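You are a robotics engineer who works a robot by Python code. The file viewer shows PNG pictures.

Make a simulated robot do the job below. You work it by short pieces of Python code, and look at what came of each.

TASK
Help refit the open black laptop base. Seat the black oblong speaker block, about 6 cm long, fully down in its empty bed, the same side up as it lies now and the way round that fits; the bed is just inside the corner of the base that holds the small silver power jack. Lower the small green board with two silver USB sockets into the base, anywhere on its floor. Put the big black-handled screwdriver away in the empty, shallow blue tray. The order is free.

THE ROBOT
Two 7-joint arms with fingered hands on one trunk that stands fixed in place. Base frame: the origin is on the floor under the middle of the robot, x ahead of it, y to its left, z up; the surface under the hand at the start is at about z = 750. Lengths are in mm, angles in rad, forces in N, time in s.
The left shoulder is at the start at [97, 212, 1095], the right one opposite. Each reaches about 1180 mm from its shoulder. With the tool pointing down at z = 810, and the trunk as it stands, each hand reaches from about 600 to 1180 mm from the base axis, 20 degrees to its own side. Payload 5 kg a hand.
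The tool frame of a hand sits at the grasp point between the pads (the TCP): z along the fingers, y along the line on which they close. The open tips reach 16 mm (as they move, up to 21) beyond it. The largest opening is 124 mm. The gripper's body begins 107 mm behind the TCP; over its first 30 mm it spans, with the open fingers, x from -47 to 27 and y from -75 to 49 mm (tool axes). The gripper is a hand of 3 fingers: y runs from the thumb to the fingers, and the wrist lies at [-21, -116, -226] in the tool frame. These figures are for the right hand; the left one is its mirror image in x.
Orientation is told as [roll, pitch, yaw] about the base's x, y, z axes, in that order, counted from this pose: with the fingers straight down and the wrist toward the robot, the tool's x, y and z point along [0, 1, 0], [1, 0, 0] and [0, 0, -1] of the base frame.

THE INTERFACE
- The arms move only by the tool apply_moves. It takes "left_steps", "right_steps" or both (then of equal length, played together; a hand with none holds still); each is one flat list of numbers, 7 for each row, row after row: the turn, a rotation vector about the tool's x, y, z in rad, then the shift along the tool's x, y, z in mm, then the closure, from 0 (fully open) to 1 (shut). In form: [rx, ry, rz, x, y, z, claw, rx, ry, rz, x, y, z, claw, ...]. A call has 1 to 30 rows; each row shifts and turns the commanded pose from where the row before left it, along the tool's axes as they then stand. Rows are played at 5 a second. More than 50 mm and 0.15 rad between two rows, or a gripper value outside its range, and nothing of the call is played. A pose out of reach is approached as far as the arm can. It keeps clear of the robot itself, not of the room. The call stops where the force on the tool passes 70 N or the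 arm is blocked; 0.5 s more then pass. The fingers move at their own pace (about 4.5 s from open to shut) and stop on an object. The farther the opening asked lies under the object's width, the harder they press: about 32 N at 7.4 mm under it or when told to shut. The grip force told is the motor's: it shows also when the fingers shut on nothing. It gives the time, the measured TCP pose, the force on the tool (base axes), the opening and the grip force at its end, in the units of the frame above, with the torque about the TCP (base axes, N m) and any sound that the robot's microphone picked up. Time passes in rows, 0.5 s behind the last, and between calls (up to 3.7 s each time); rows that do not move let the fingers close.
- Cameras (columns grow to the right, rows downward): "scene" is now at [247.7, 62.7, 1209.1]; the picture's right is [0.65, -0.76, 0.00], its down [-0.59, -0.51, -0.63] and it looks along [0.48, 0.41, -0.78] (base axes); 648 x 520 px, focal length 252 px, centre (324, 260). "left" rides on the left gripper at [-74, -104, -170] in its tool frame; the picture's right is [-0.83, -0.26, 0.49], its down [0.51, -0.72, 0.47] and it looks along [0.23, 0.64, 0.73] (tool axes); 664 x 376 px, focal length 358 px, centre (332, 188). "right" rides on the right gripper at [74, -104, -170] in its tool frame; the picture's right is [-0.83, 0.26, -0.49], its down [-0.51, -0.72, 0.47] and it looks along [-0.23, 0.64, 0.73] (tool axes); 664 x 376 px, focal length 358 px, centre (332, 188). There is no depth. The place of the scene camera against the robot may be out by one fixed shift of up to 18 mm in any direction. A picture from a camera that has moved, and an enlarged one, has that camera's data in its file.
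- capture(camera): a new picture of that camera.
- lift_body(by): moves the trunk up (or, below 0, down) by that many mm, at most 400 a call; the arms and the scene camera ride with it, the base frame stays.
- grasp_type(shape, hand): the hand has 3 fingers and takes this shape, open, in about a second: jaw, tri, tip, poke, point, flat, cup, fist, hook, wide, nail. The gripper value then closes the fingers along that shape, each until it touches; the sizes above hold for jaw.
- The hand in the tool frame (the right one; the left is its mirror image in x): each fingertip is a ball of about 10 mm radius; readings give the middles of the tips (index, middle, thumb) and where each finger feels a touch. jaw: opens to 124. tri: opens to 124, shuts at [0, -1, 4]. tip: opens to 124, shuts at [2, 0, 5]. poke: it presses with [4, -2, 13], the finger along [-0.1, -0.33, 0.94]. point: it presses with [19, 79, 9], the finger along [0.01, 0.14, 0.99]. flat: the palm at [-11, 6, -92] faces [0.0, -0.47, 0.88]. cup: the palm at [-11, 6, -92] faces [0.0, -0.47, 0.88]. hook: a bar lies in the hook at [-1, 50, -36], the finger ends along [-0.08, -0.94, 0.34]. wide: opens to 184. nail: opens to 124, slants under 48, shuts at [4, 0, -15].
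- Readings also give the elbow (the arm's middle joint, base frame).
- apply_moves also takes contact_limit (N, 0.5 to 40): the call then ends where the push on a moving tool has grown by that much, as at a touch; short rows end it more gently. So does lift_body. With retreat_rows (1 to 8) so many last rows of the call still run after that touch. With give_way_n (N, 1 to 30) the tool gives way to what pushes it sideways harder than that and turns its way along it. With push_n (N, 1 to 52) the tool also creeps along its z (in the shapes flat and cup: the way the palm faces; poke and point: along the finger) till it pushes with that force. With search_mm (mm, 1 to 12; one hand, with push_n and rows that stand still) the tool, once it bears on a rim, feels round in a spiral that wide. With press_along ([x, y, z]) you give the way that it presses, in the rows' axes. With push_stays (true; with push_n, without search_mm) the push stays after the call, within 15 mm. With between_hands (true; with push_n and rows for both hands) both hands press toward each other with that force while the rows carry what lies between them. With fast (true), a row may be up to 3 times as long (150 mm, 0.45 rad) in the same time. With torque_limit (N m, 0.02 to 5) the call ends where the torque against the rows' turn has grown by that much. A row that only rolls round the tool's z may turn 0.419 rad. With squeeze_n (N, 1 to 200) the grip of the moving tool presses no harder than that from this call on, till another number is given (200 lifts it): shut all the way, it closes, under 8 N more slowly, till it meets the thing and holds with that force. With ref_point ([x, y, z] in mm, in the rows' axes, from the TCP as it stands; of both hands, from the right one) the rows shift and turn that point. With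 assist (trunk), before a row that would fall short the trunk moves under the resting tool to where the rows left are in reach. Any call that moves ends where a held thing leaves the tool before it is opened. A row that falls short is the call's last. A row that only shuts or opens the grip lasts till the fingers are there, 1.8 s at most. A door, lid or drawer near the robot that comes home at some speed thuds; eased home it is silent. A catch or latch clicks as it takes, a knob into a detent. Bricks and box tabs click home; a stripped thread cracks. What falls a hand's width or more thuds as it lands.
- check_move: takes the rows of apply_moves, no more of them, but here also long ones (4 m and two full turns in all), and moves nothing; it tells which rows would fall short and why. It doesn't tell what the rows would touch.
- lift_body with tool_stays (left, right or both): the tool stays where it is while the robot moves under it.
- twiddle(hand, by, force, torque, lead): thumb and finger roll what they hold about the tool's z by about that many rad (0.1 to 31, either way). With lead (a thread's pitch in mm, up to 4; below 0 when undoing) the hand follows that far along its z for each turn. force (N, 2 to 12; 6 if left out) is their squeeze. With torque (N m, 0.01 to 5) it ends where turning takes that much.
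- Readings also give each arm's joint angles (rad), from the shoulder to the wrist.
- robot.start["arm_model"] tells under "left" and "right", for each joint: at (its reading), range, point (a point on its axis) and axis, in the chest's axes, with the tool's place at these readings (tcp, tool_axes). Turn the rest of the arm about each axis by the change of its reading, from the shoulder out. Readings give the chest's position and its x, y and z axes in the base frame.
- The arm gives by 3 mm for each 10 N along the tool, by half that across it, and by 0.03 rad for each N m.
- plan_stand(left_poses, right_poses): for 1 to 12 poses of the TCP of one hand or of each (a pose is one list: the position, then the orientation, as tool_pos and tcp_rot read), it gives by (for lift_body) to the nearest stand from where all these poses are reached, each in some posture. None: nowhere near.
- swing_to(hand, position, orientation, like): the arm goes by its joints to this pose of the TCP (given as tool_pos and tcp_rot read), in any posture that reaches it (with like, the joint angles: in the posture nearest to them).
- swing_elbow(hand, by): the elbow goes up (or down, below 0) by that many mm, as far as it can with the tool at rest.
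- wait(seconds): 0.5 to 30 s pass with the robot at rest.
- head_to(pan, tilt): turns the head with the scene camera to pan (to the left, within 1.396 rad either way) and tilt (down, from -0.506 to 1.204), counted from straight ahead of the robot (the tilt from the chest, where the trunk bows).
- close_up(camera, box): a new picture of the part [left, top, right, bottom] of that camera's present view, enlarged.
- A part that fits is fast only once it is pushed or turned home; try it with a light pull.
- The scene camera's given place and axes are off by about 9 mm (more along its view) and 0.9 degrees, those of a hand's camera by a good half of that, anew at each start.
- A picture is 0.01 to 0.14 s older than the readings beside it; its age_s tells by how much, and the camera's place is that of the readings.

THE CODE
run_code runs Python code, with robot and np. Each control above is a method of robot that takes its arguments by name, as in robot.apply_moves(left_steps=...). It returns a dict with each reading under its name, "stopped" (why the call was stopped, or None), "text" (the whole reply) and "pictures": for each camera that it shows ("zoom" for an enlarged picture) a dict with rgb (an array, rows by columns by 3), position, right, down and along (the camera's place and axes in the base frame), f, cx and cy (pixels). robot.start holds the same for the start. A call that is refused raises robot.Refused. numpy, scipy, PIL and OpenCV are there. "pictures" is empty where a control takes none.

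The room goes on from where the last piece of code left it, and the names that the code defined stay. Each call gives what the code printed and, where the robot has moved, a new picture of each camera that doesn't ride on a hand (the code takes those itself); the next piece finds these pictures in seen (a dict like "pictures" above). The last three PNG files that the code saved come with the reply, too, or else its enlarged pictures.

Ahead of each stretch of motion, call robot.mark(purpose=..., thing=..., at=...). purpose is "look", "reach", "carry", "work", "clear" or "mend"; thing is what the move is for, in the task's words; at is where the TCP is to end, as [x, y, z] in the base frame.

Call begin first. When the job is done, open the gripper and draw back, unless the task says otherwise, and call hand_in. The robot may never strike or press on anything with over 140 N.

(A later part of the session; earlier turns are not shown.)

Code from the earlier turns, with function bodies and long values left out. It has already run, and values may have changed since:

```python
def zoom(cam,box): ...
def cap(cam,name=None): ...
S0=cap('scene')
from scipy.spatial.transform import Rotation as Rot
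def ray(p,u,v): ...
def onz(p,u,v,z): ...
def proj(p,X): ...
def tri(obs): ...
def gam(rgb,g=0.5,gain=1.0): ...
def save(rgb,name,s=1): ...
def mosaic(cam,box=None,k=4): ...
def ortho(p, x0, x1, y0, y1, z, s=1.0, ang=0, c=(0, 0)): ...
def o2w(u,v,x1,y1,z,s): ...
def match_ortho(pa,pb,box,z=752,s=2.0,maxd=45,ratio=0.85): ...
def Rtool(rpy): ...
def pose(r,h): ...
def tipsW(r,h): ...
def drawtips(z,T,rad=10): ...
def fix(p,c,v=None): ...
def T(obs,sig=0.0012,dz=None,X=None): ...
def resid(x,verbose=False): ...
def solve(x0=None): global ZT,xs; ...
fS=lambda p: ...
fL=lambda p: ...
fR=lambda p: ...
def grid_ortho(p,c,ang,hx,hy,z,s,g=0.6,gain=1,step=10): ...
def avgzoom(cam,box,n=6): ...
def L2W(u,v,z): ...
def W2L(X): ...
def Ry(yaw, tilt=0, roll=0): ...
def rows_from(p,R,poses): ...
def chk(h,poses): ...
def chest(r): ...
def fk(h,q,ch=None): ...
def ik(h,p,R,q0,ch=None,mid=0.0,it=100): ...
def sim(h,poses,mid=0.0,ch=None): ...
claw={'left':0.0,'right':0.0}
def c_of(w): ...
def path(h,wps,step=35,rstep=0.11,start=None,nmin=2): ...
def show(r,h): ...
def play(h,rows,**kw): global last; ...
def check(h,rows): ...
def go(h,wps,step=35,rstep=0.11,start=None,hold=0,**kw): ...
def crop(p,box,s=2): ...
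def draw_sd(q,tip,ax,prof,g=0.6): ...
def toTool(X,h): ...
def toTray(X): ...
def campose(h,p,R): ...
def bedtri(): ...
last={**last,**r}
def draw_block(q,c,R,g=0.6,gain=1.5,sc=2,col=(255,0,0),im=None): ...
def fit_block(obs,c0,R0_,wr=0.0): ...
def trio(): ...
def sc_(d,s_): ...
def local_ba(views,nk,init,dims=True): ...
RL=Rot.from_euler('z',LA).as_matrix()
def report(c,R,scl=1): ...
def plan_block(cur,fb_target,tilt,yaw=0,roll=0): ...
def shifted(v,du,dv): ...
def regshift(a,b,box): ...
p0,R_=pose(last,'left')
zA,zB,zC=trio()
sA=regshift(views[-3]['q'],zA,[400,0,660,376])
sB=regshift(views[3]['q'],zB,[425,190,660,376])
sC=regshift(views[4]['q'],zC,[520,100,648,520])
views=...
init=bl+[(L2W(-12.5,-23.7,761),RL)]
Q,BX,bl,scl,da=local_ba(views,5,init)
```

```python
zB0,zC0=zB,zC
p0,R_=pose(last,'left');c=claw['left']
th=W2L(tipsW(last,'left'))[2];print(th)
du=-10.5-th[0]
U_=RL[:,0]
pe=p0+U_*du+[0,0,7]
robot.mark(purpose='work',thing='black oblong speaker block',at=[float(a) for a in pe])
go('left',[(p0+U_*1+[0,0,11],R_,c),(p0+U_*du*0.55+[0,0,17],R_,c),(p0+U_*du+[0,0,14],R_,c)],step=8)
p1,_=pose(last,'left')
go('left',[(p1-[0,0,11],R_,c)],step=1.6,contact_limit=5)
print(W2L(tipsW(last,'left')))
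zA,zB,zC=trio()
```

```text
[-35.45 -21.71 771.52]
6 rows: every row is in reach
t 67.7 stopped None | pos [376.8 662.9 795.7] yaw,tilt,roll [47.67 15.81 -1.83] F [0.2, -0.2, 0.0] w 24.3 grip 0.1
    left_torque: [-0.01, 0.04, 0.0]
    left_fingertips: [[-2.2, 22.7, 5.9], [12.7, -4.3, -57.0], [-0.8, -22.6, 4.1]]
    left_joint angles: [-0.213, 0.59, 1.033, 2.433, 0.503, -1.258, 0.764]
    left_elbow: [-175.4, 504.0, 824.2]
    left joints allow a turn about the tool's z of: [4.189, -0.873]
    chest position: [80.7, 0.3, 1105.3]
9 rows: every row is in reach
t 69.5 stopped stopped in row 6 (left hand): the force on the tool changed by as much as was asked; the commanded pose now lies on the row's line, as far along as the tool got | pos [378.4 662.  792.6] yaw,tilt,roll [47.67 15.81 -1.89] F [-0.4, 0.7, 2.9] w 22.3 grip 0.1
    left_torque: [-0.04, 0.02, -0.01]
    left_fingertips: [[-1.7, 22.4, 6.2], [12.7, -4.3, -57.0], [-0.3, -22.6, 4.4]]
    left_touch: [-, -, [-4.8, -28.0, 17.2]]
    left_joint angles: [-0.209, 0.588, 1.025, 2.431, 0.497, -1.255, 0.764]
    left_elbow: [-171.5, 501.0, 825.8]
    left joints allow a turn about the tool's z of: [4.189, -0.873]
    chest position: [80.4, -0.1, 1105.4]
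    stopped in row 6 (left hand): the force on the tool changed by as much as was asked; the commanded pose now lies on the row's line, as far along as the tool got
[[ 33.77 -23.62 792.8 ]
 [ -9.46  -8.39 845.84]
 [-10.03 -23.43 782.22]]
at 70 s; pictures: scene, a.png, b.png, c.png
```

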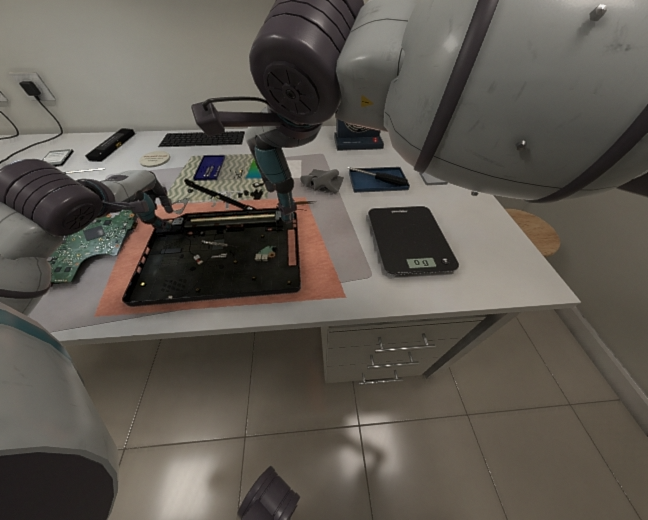

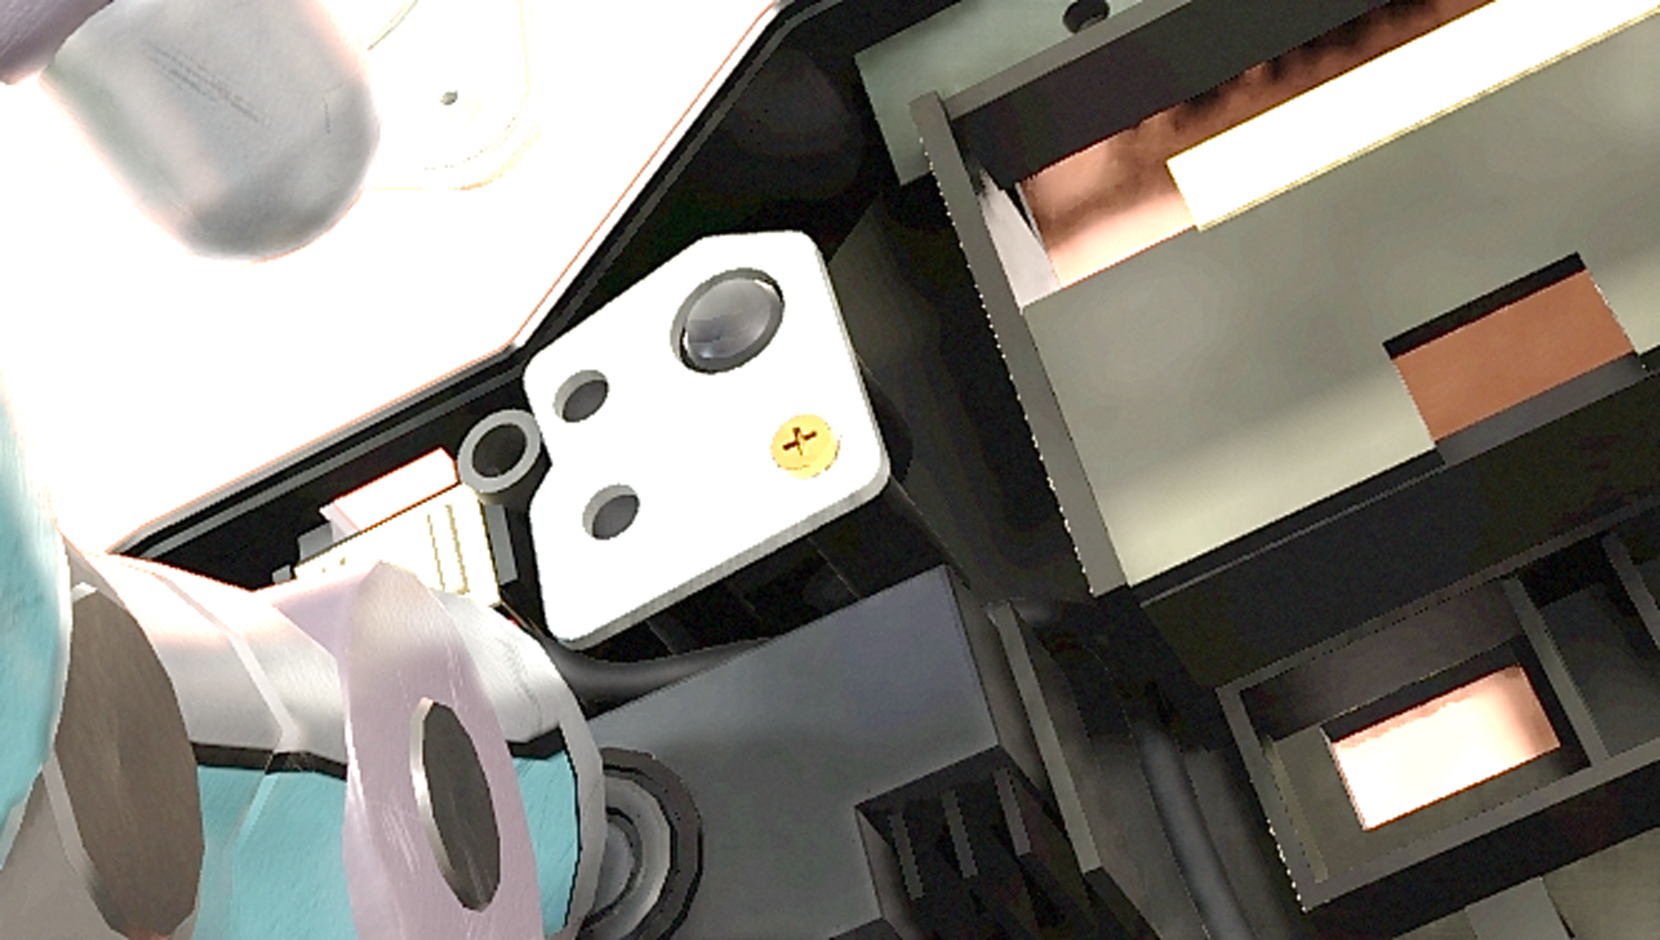

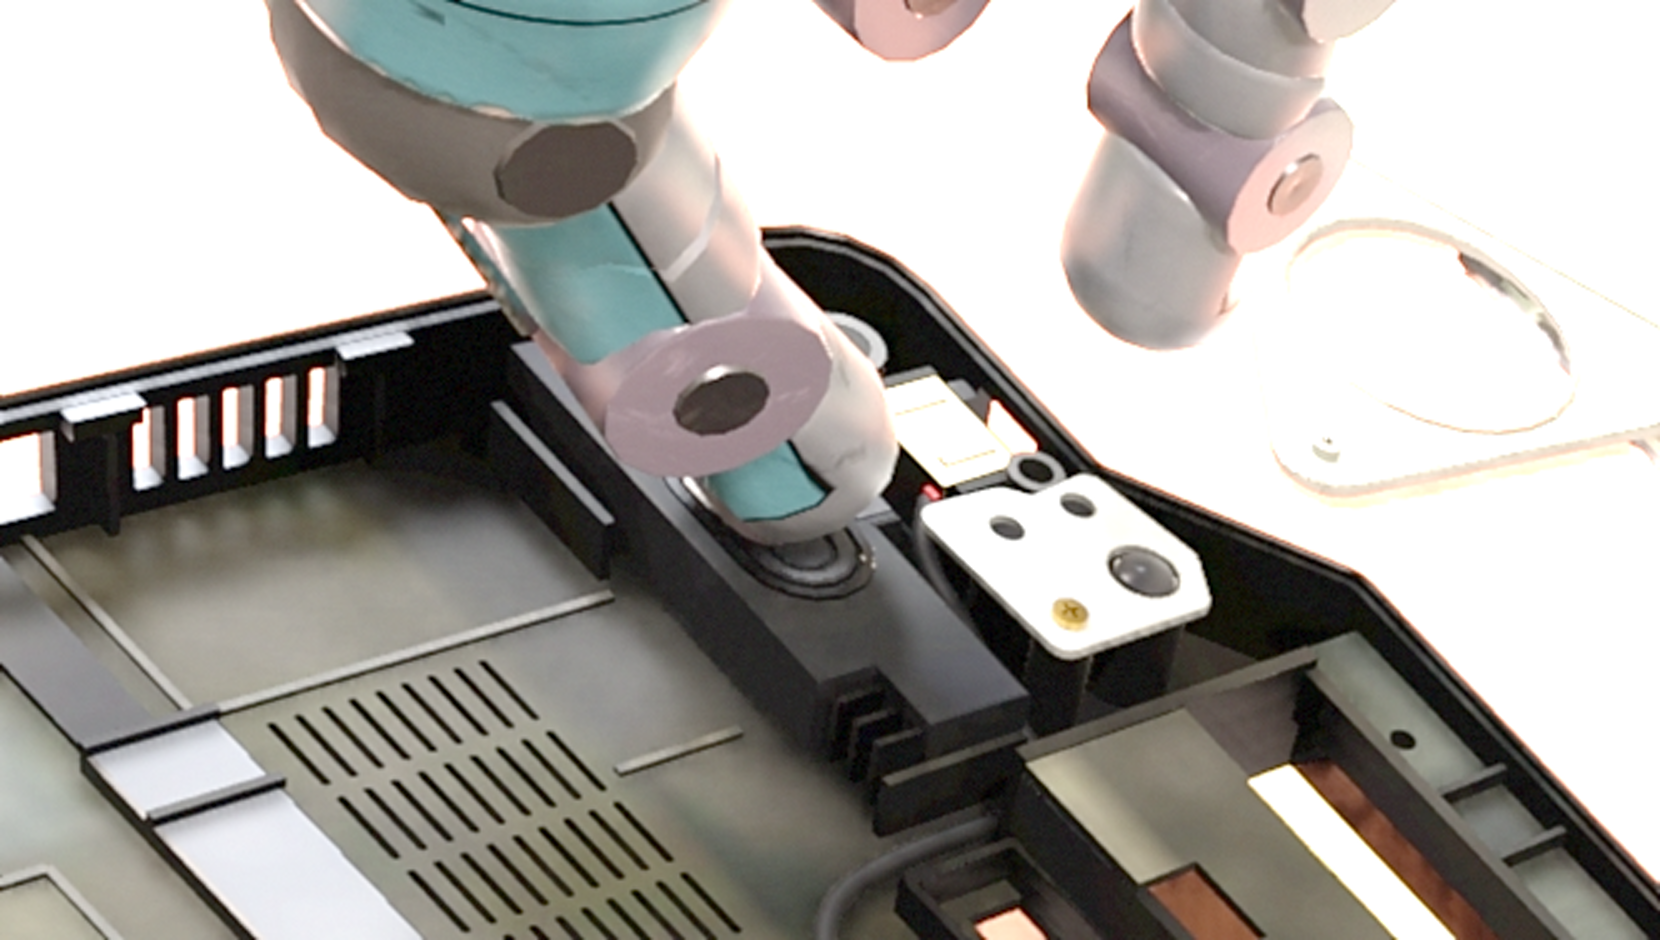

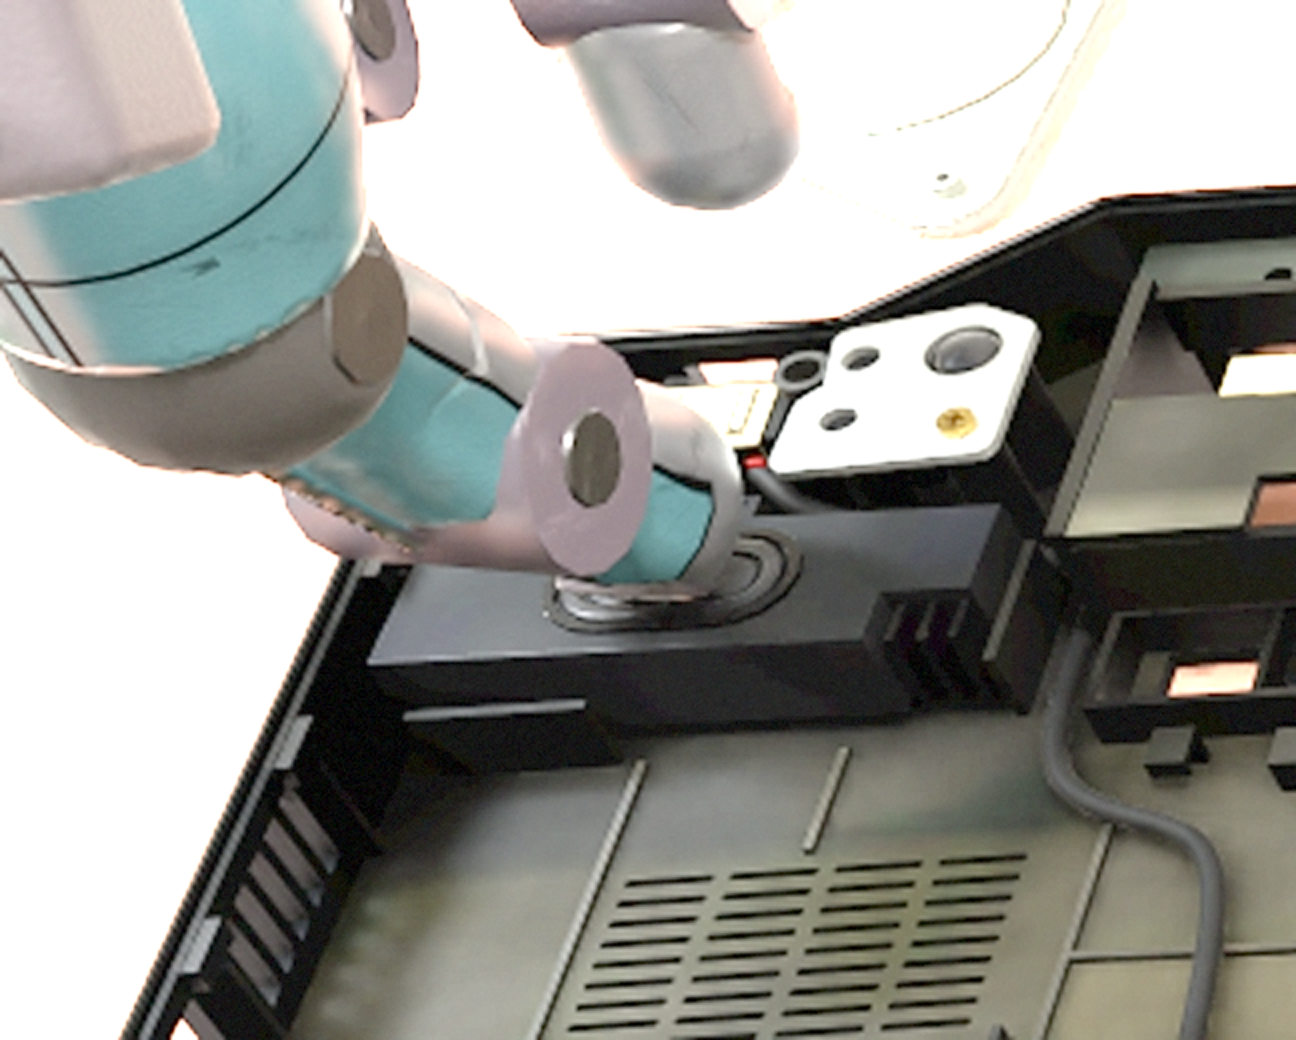

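```python
p0,R_=pose(last,'left');c=claw['left']
pe=L2W(0,15,900)
robot.mark(purpose='clear',thing='black oblong speaker block',at=[float(a) for a in pe])
go('left',[(p0+[0,0,22],R_,c_of(30)),(pe,Ry(46),c_of(90))],step=18)
p=cap('left')
uv=proj(fL(p),L2W(-12,-23,765));print(uv)
zA=avgzoom('left',[uv[0]-55,min(uv[1]-35,306),uv[0]+55,min(uv[1]+35,376)],8);zB=avgzoom('right',[100,5,200,95],8);zC=avgzoom('scene',[140,205,194,248],6)
save(gam(zA['rgb'],0.6,5),'a.png',2.5);save(gam(zB['rgb'],0.6,4),'b.png',2.5);save(gam(zC['rgb'],0.6,4),'c.png',2)
```

```text
15 rows: every row is in reach
t 73.0 stopped None | pos [344.7 680.2 899.7] yaw,tilt,roll [46.18  0.06  0.11] F [-0.2, 0.5, 0.2] w 84.7 grip 0.0
    left_torque: [-0.02, 0.03, 0.02]
    left_fingertips: [[-0.3, 52.8, 5.3], [12.3, -4.1, -55.7], [0.2, -54.2, 4.0]]
    left_joint angles: [-0.246, 0.817, 1.374, 2.335, 0.986, -1.649, 0.675]
    left_elbow: [-129.3, 584.8, 896.4]
    left joints allow a turn about the tool's z of: [2.967, -1.222]
    chest position: [80.6, 0.2, 1105.5]
[461.68 310.47]
at 73 s; pictures: scene, a.png, b.png, c.png
```

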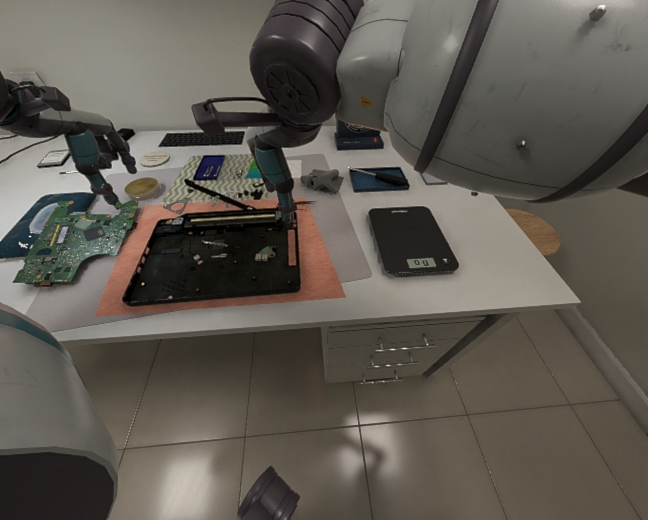

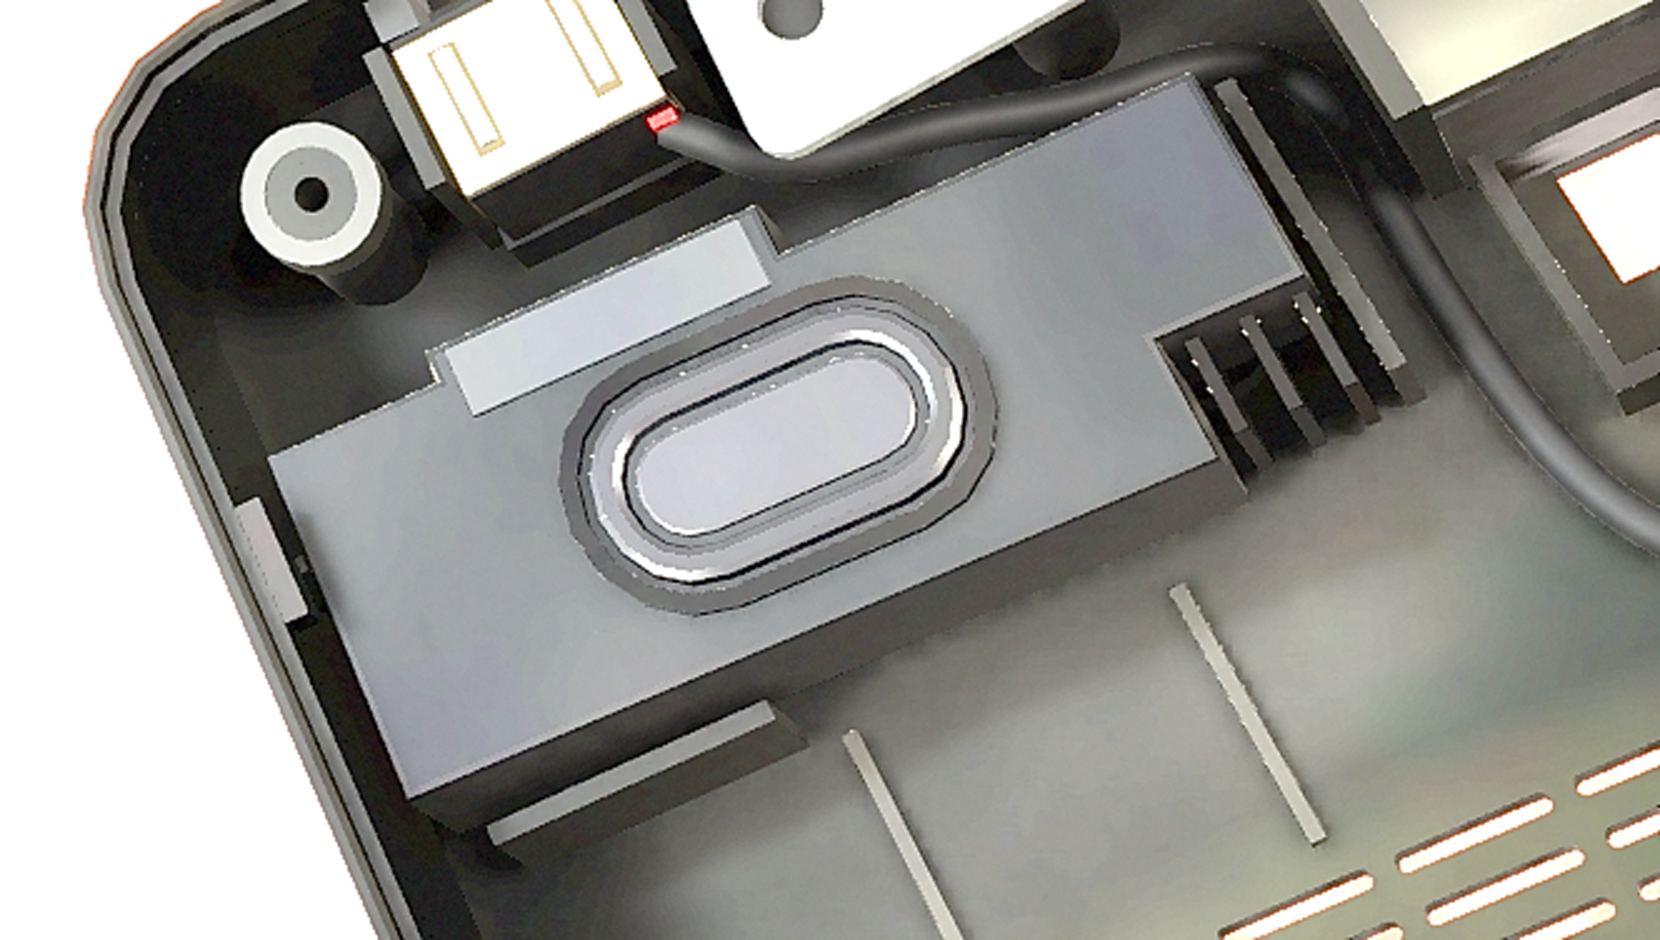

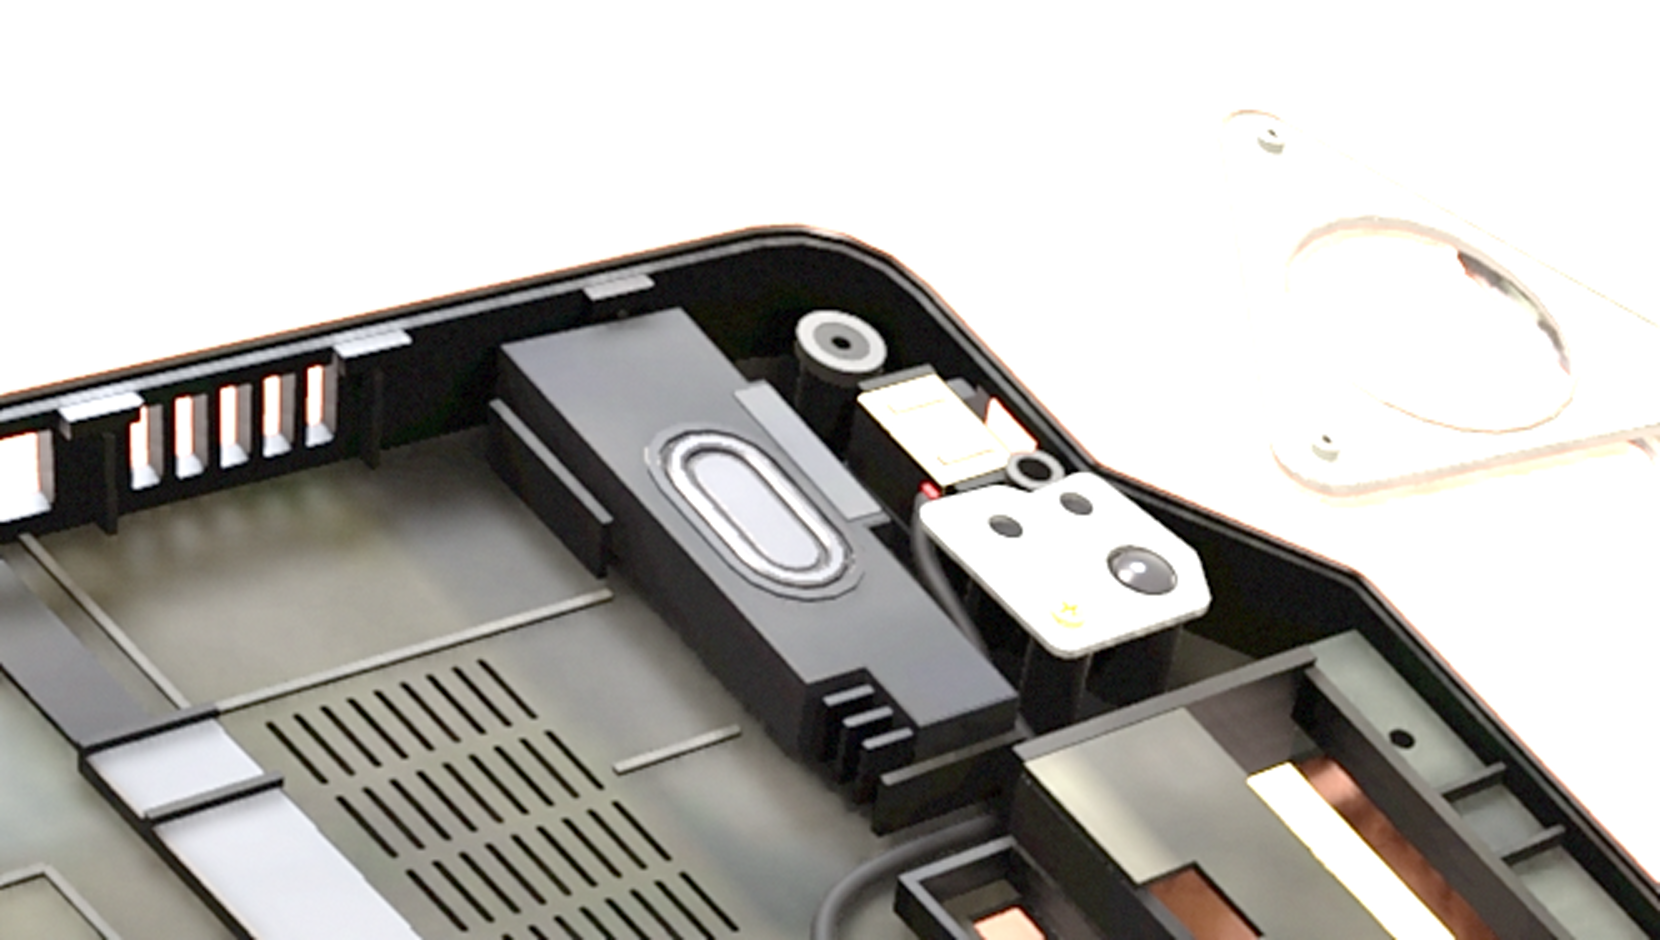

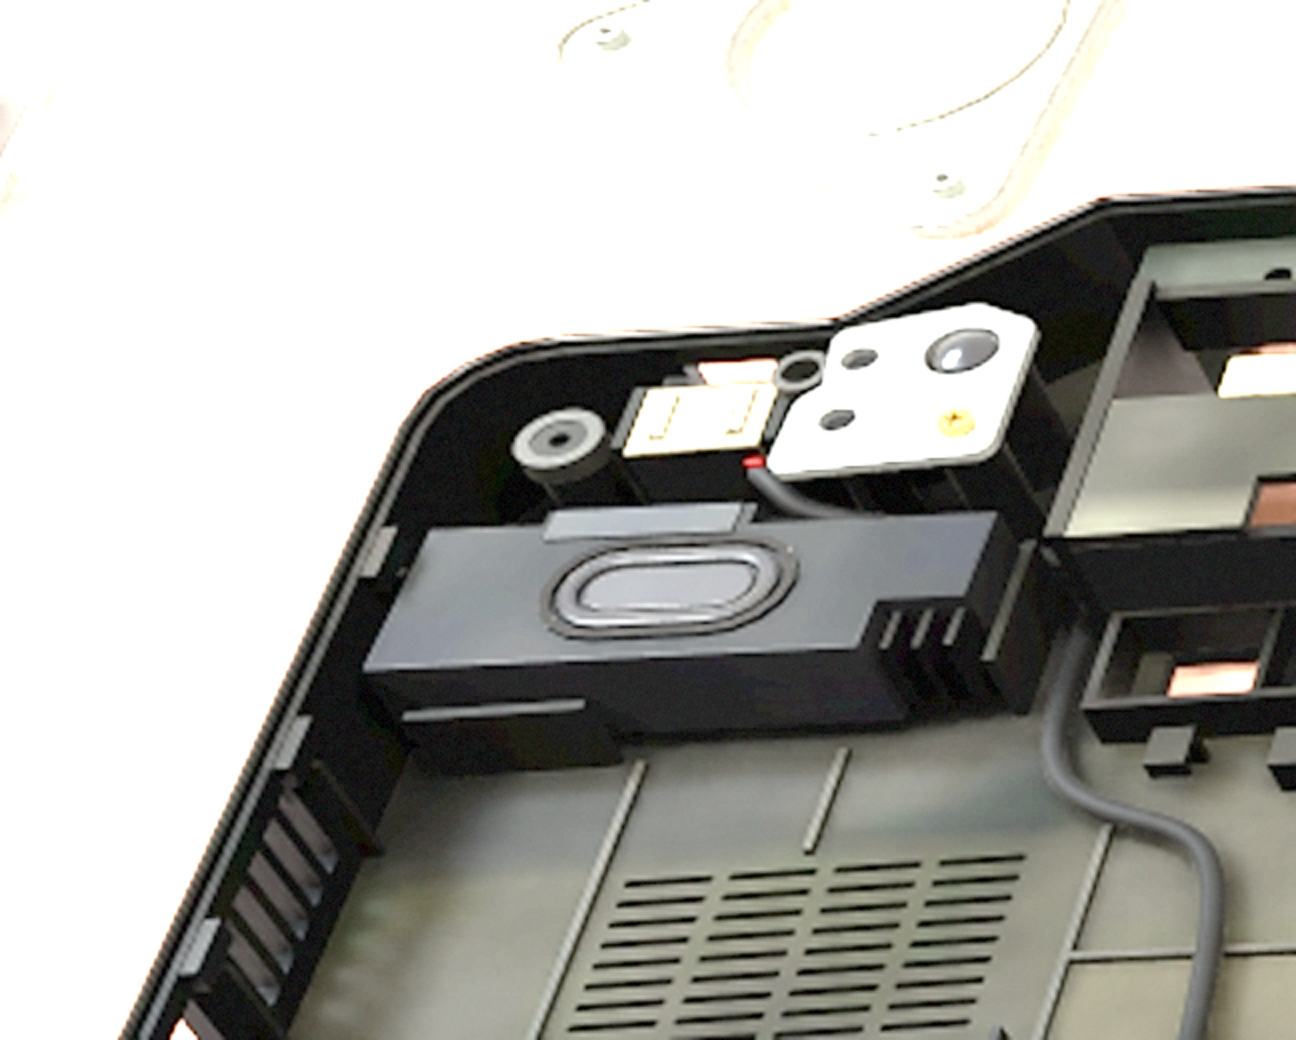

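```python
sB=regshift(views[3]['q'],zB,[425,190,660,376]); sC=regshift(views[4]['q'],zC,[520,100,648,520])
nv=[
 dict(q=fL(zA),k=0,bed=sc_(dict(rwTN_in=(1388,372),rwTN_out=(1408,363),rwTF_in=(1213,87),rwBN_out=(1427,398),rib2=(1177,587),rib2n=(1318,838),bat=(1427,106),post=(311,194),jackFL=(469,196),jackBL=(392,49),fwTL_in=(486,826),fwTR_in=(765,700),fwTR_out=(776,720),fwBR_out=(809,747),red=(662,119),h1=(791,10)),2.5),
      blk=sc_(dict(FL=(267,457),NL=(407,799),FR=(1189,72),nE=(1305,274),notch=(1154,340),NR=(1218,458),bNR=(1252,502)),2.5)),
 dict(q=fR(zB),k=0,bed=shifted(views[3],*sB),
      blk=sc_(dict(FL=(679,306),NL=(499,347),FR=(1018,695),nE=(918,728),notch=(865,667),NR=(805,685)),2.5)),
 dict(q=fS(zC),k=0,bed=shifted(views[4],*sC),
      blk=sc_(dict(FL=(428,531),NL=(363,671),FR=(996,510),nE=(964,597),notch=(877,601),NR=(857,649),bNR=(906,718)),2))]
Q2,BX2,bl2,scl2,da2=local_ba(views[:2]+nv,1,[bl[4]])
for n in ('rwTN_in','rwTF_in','fwTL_in','padL','padR'): print(n,W2L(BX2[n]))
report(*bl2[0],scl2);print(scl2*[20,58,10.5])
for n in ('FL','NL','FR','nE','NR'): print(n,W2L(tri([(q,*v['blk'][n]) for q,v in zip(Q2[2:],nv)])[0]))
a=avgzoom('scene',[340,152,420,216],3);save(gam(a['rgb'],0.6,1.5),'a.png',2)
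b=avgzoom('right',[170,235,290,305],3);save(gam(b['rgb'],0.6,1.5),'b.png',1.5)
S1=cap('scene');save(np.hstack([S0['rgb'],S1['rgb']])[100:340],'c.png',1.4)
```

```text
shift [-1.87 -1.18] 0.996
shift [-1.12  0.74] 0.975
cost 66.72428899022876
rwTN_in [-19.59 -51.2  764.37]
rwTF_in [ -2.06 -51.15 764.34]
fwTL_in [-21.97   4.95 764.35]
padL [ -9.91  -1.51 758.52]
padR [ -9.89 -43.02 758.49]
block centre [-10.62 -21.29 758.19] yaw,tilt,roll [-2.02  2.26  0.16]
    frontL [-19.51   7.86 757.88]
    frontR [-21.53 -49.74 757.72]
    backL [  0.29   7.16 758.66]
    backR [ -1.73 -50.43 758.5 ]
[19.83 57.63 10.48]
FL [  0.28   7.27 768.87]
NL [-20.18   7.75 768.53]
FR [ -2.26 -50.33 768.91]
nE [-14.56 -50.   768.4 ]
NR [-21.27 -41.03 768.32]
at 73 s; pictures: a.png, b.png, c.png
```

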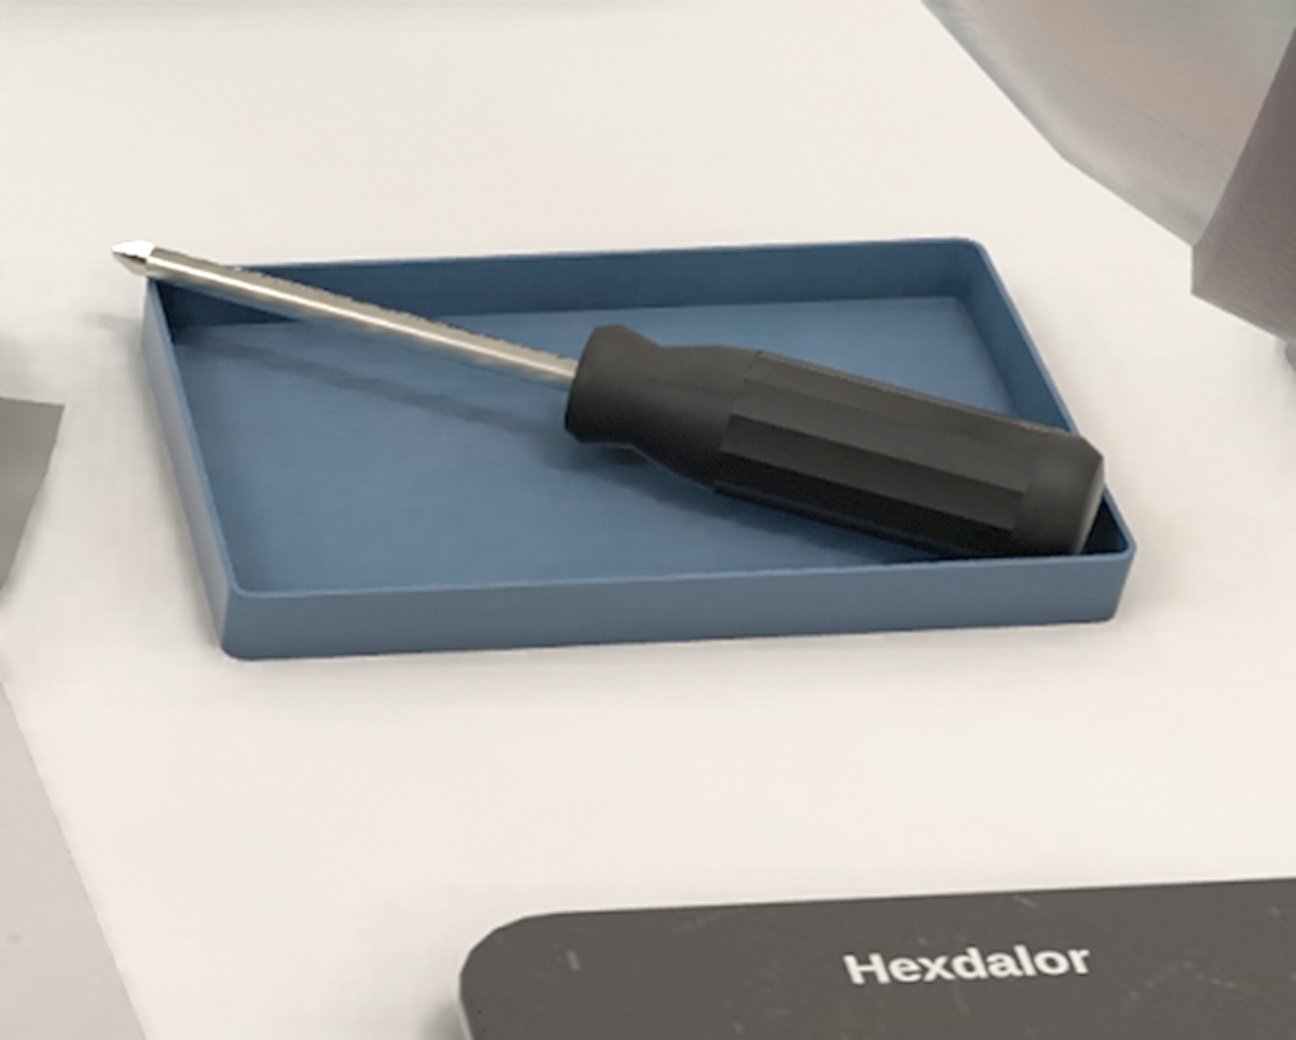

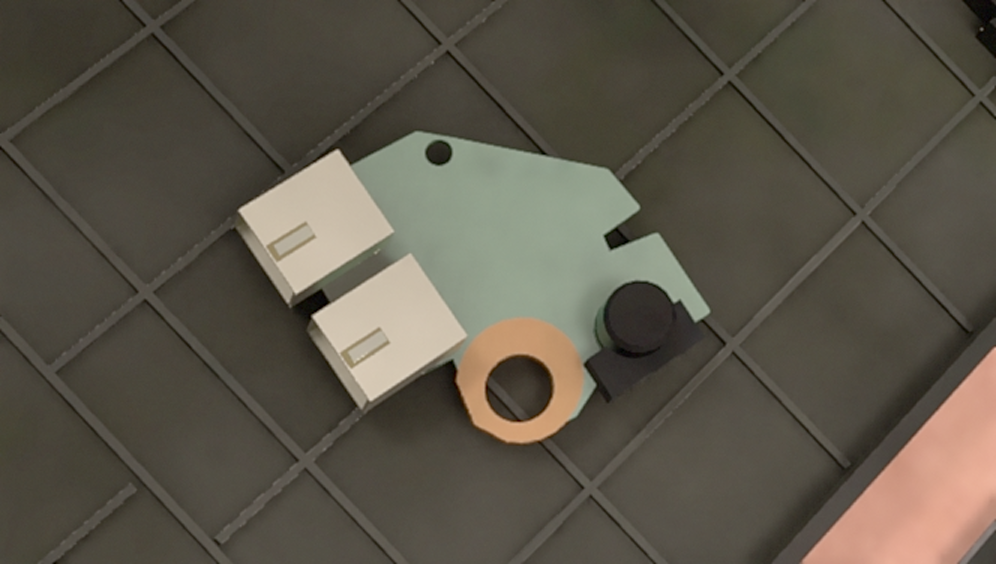

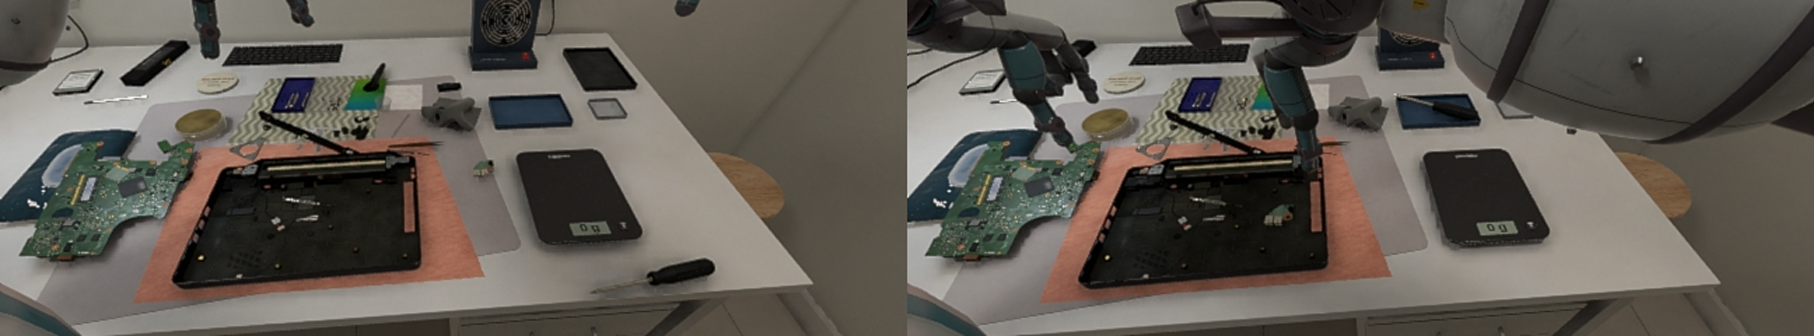

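Request:
hand_in()

```text
Handed in.
```

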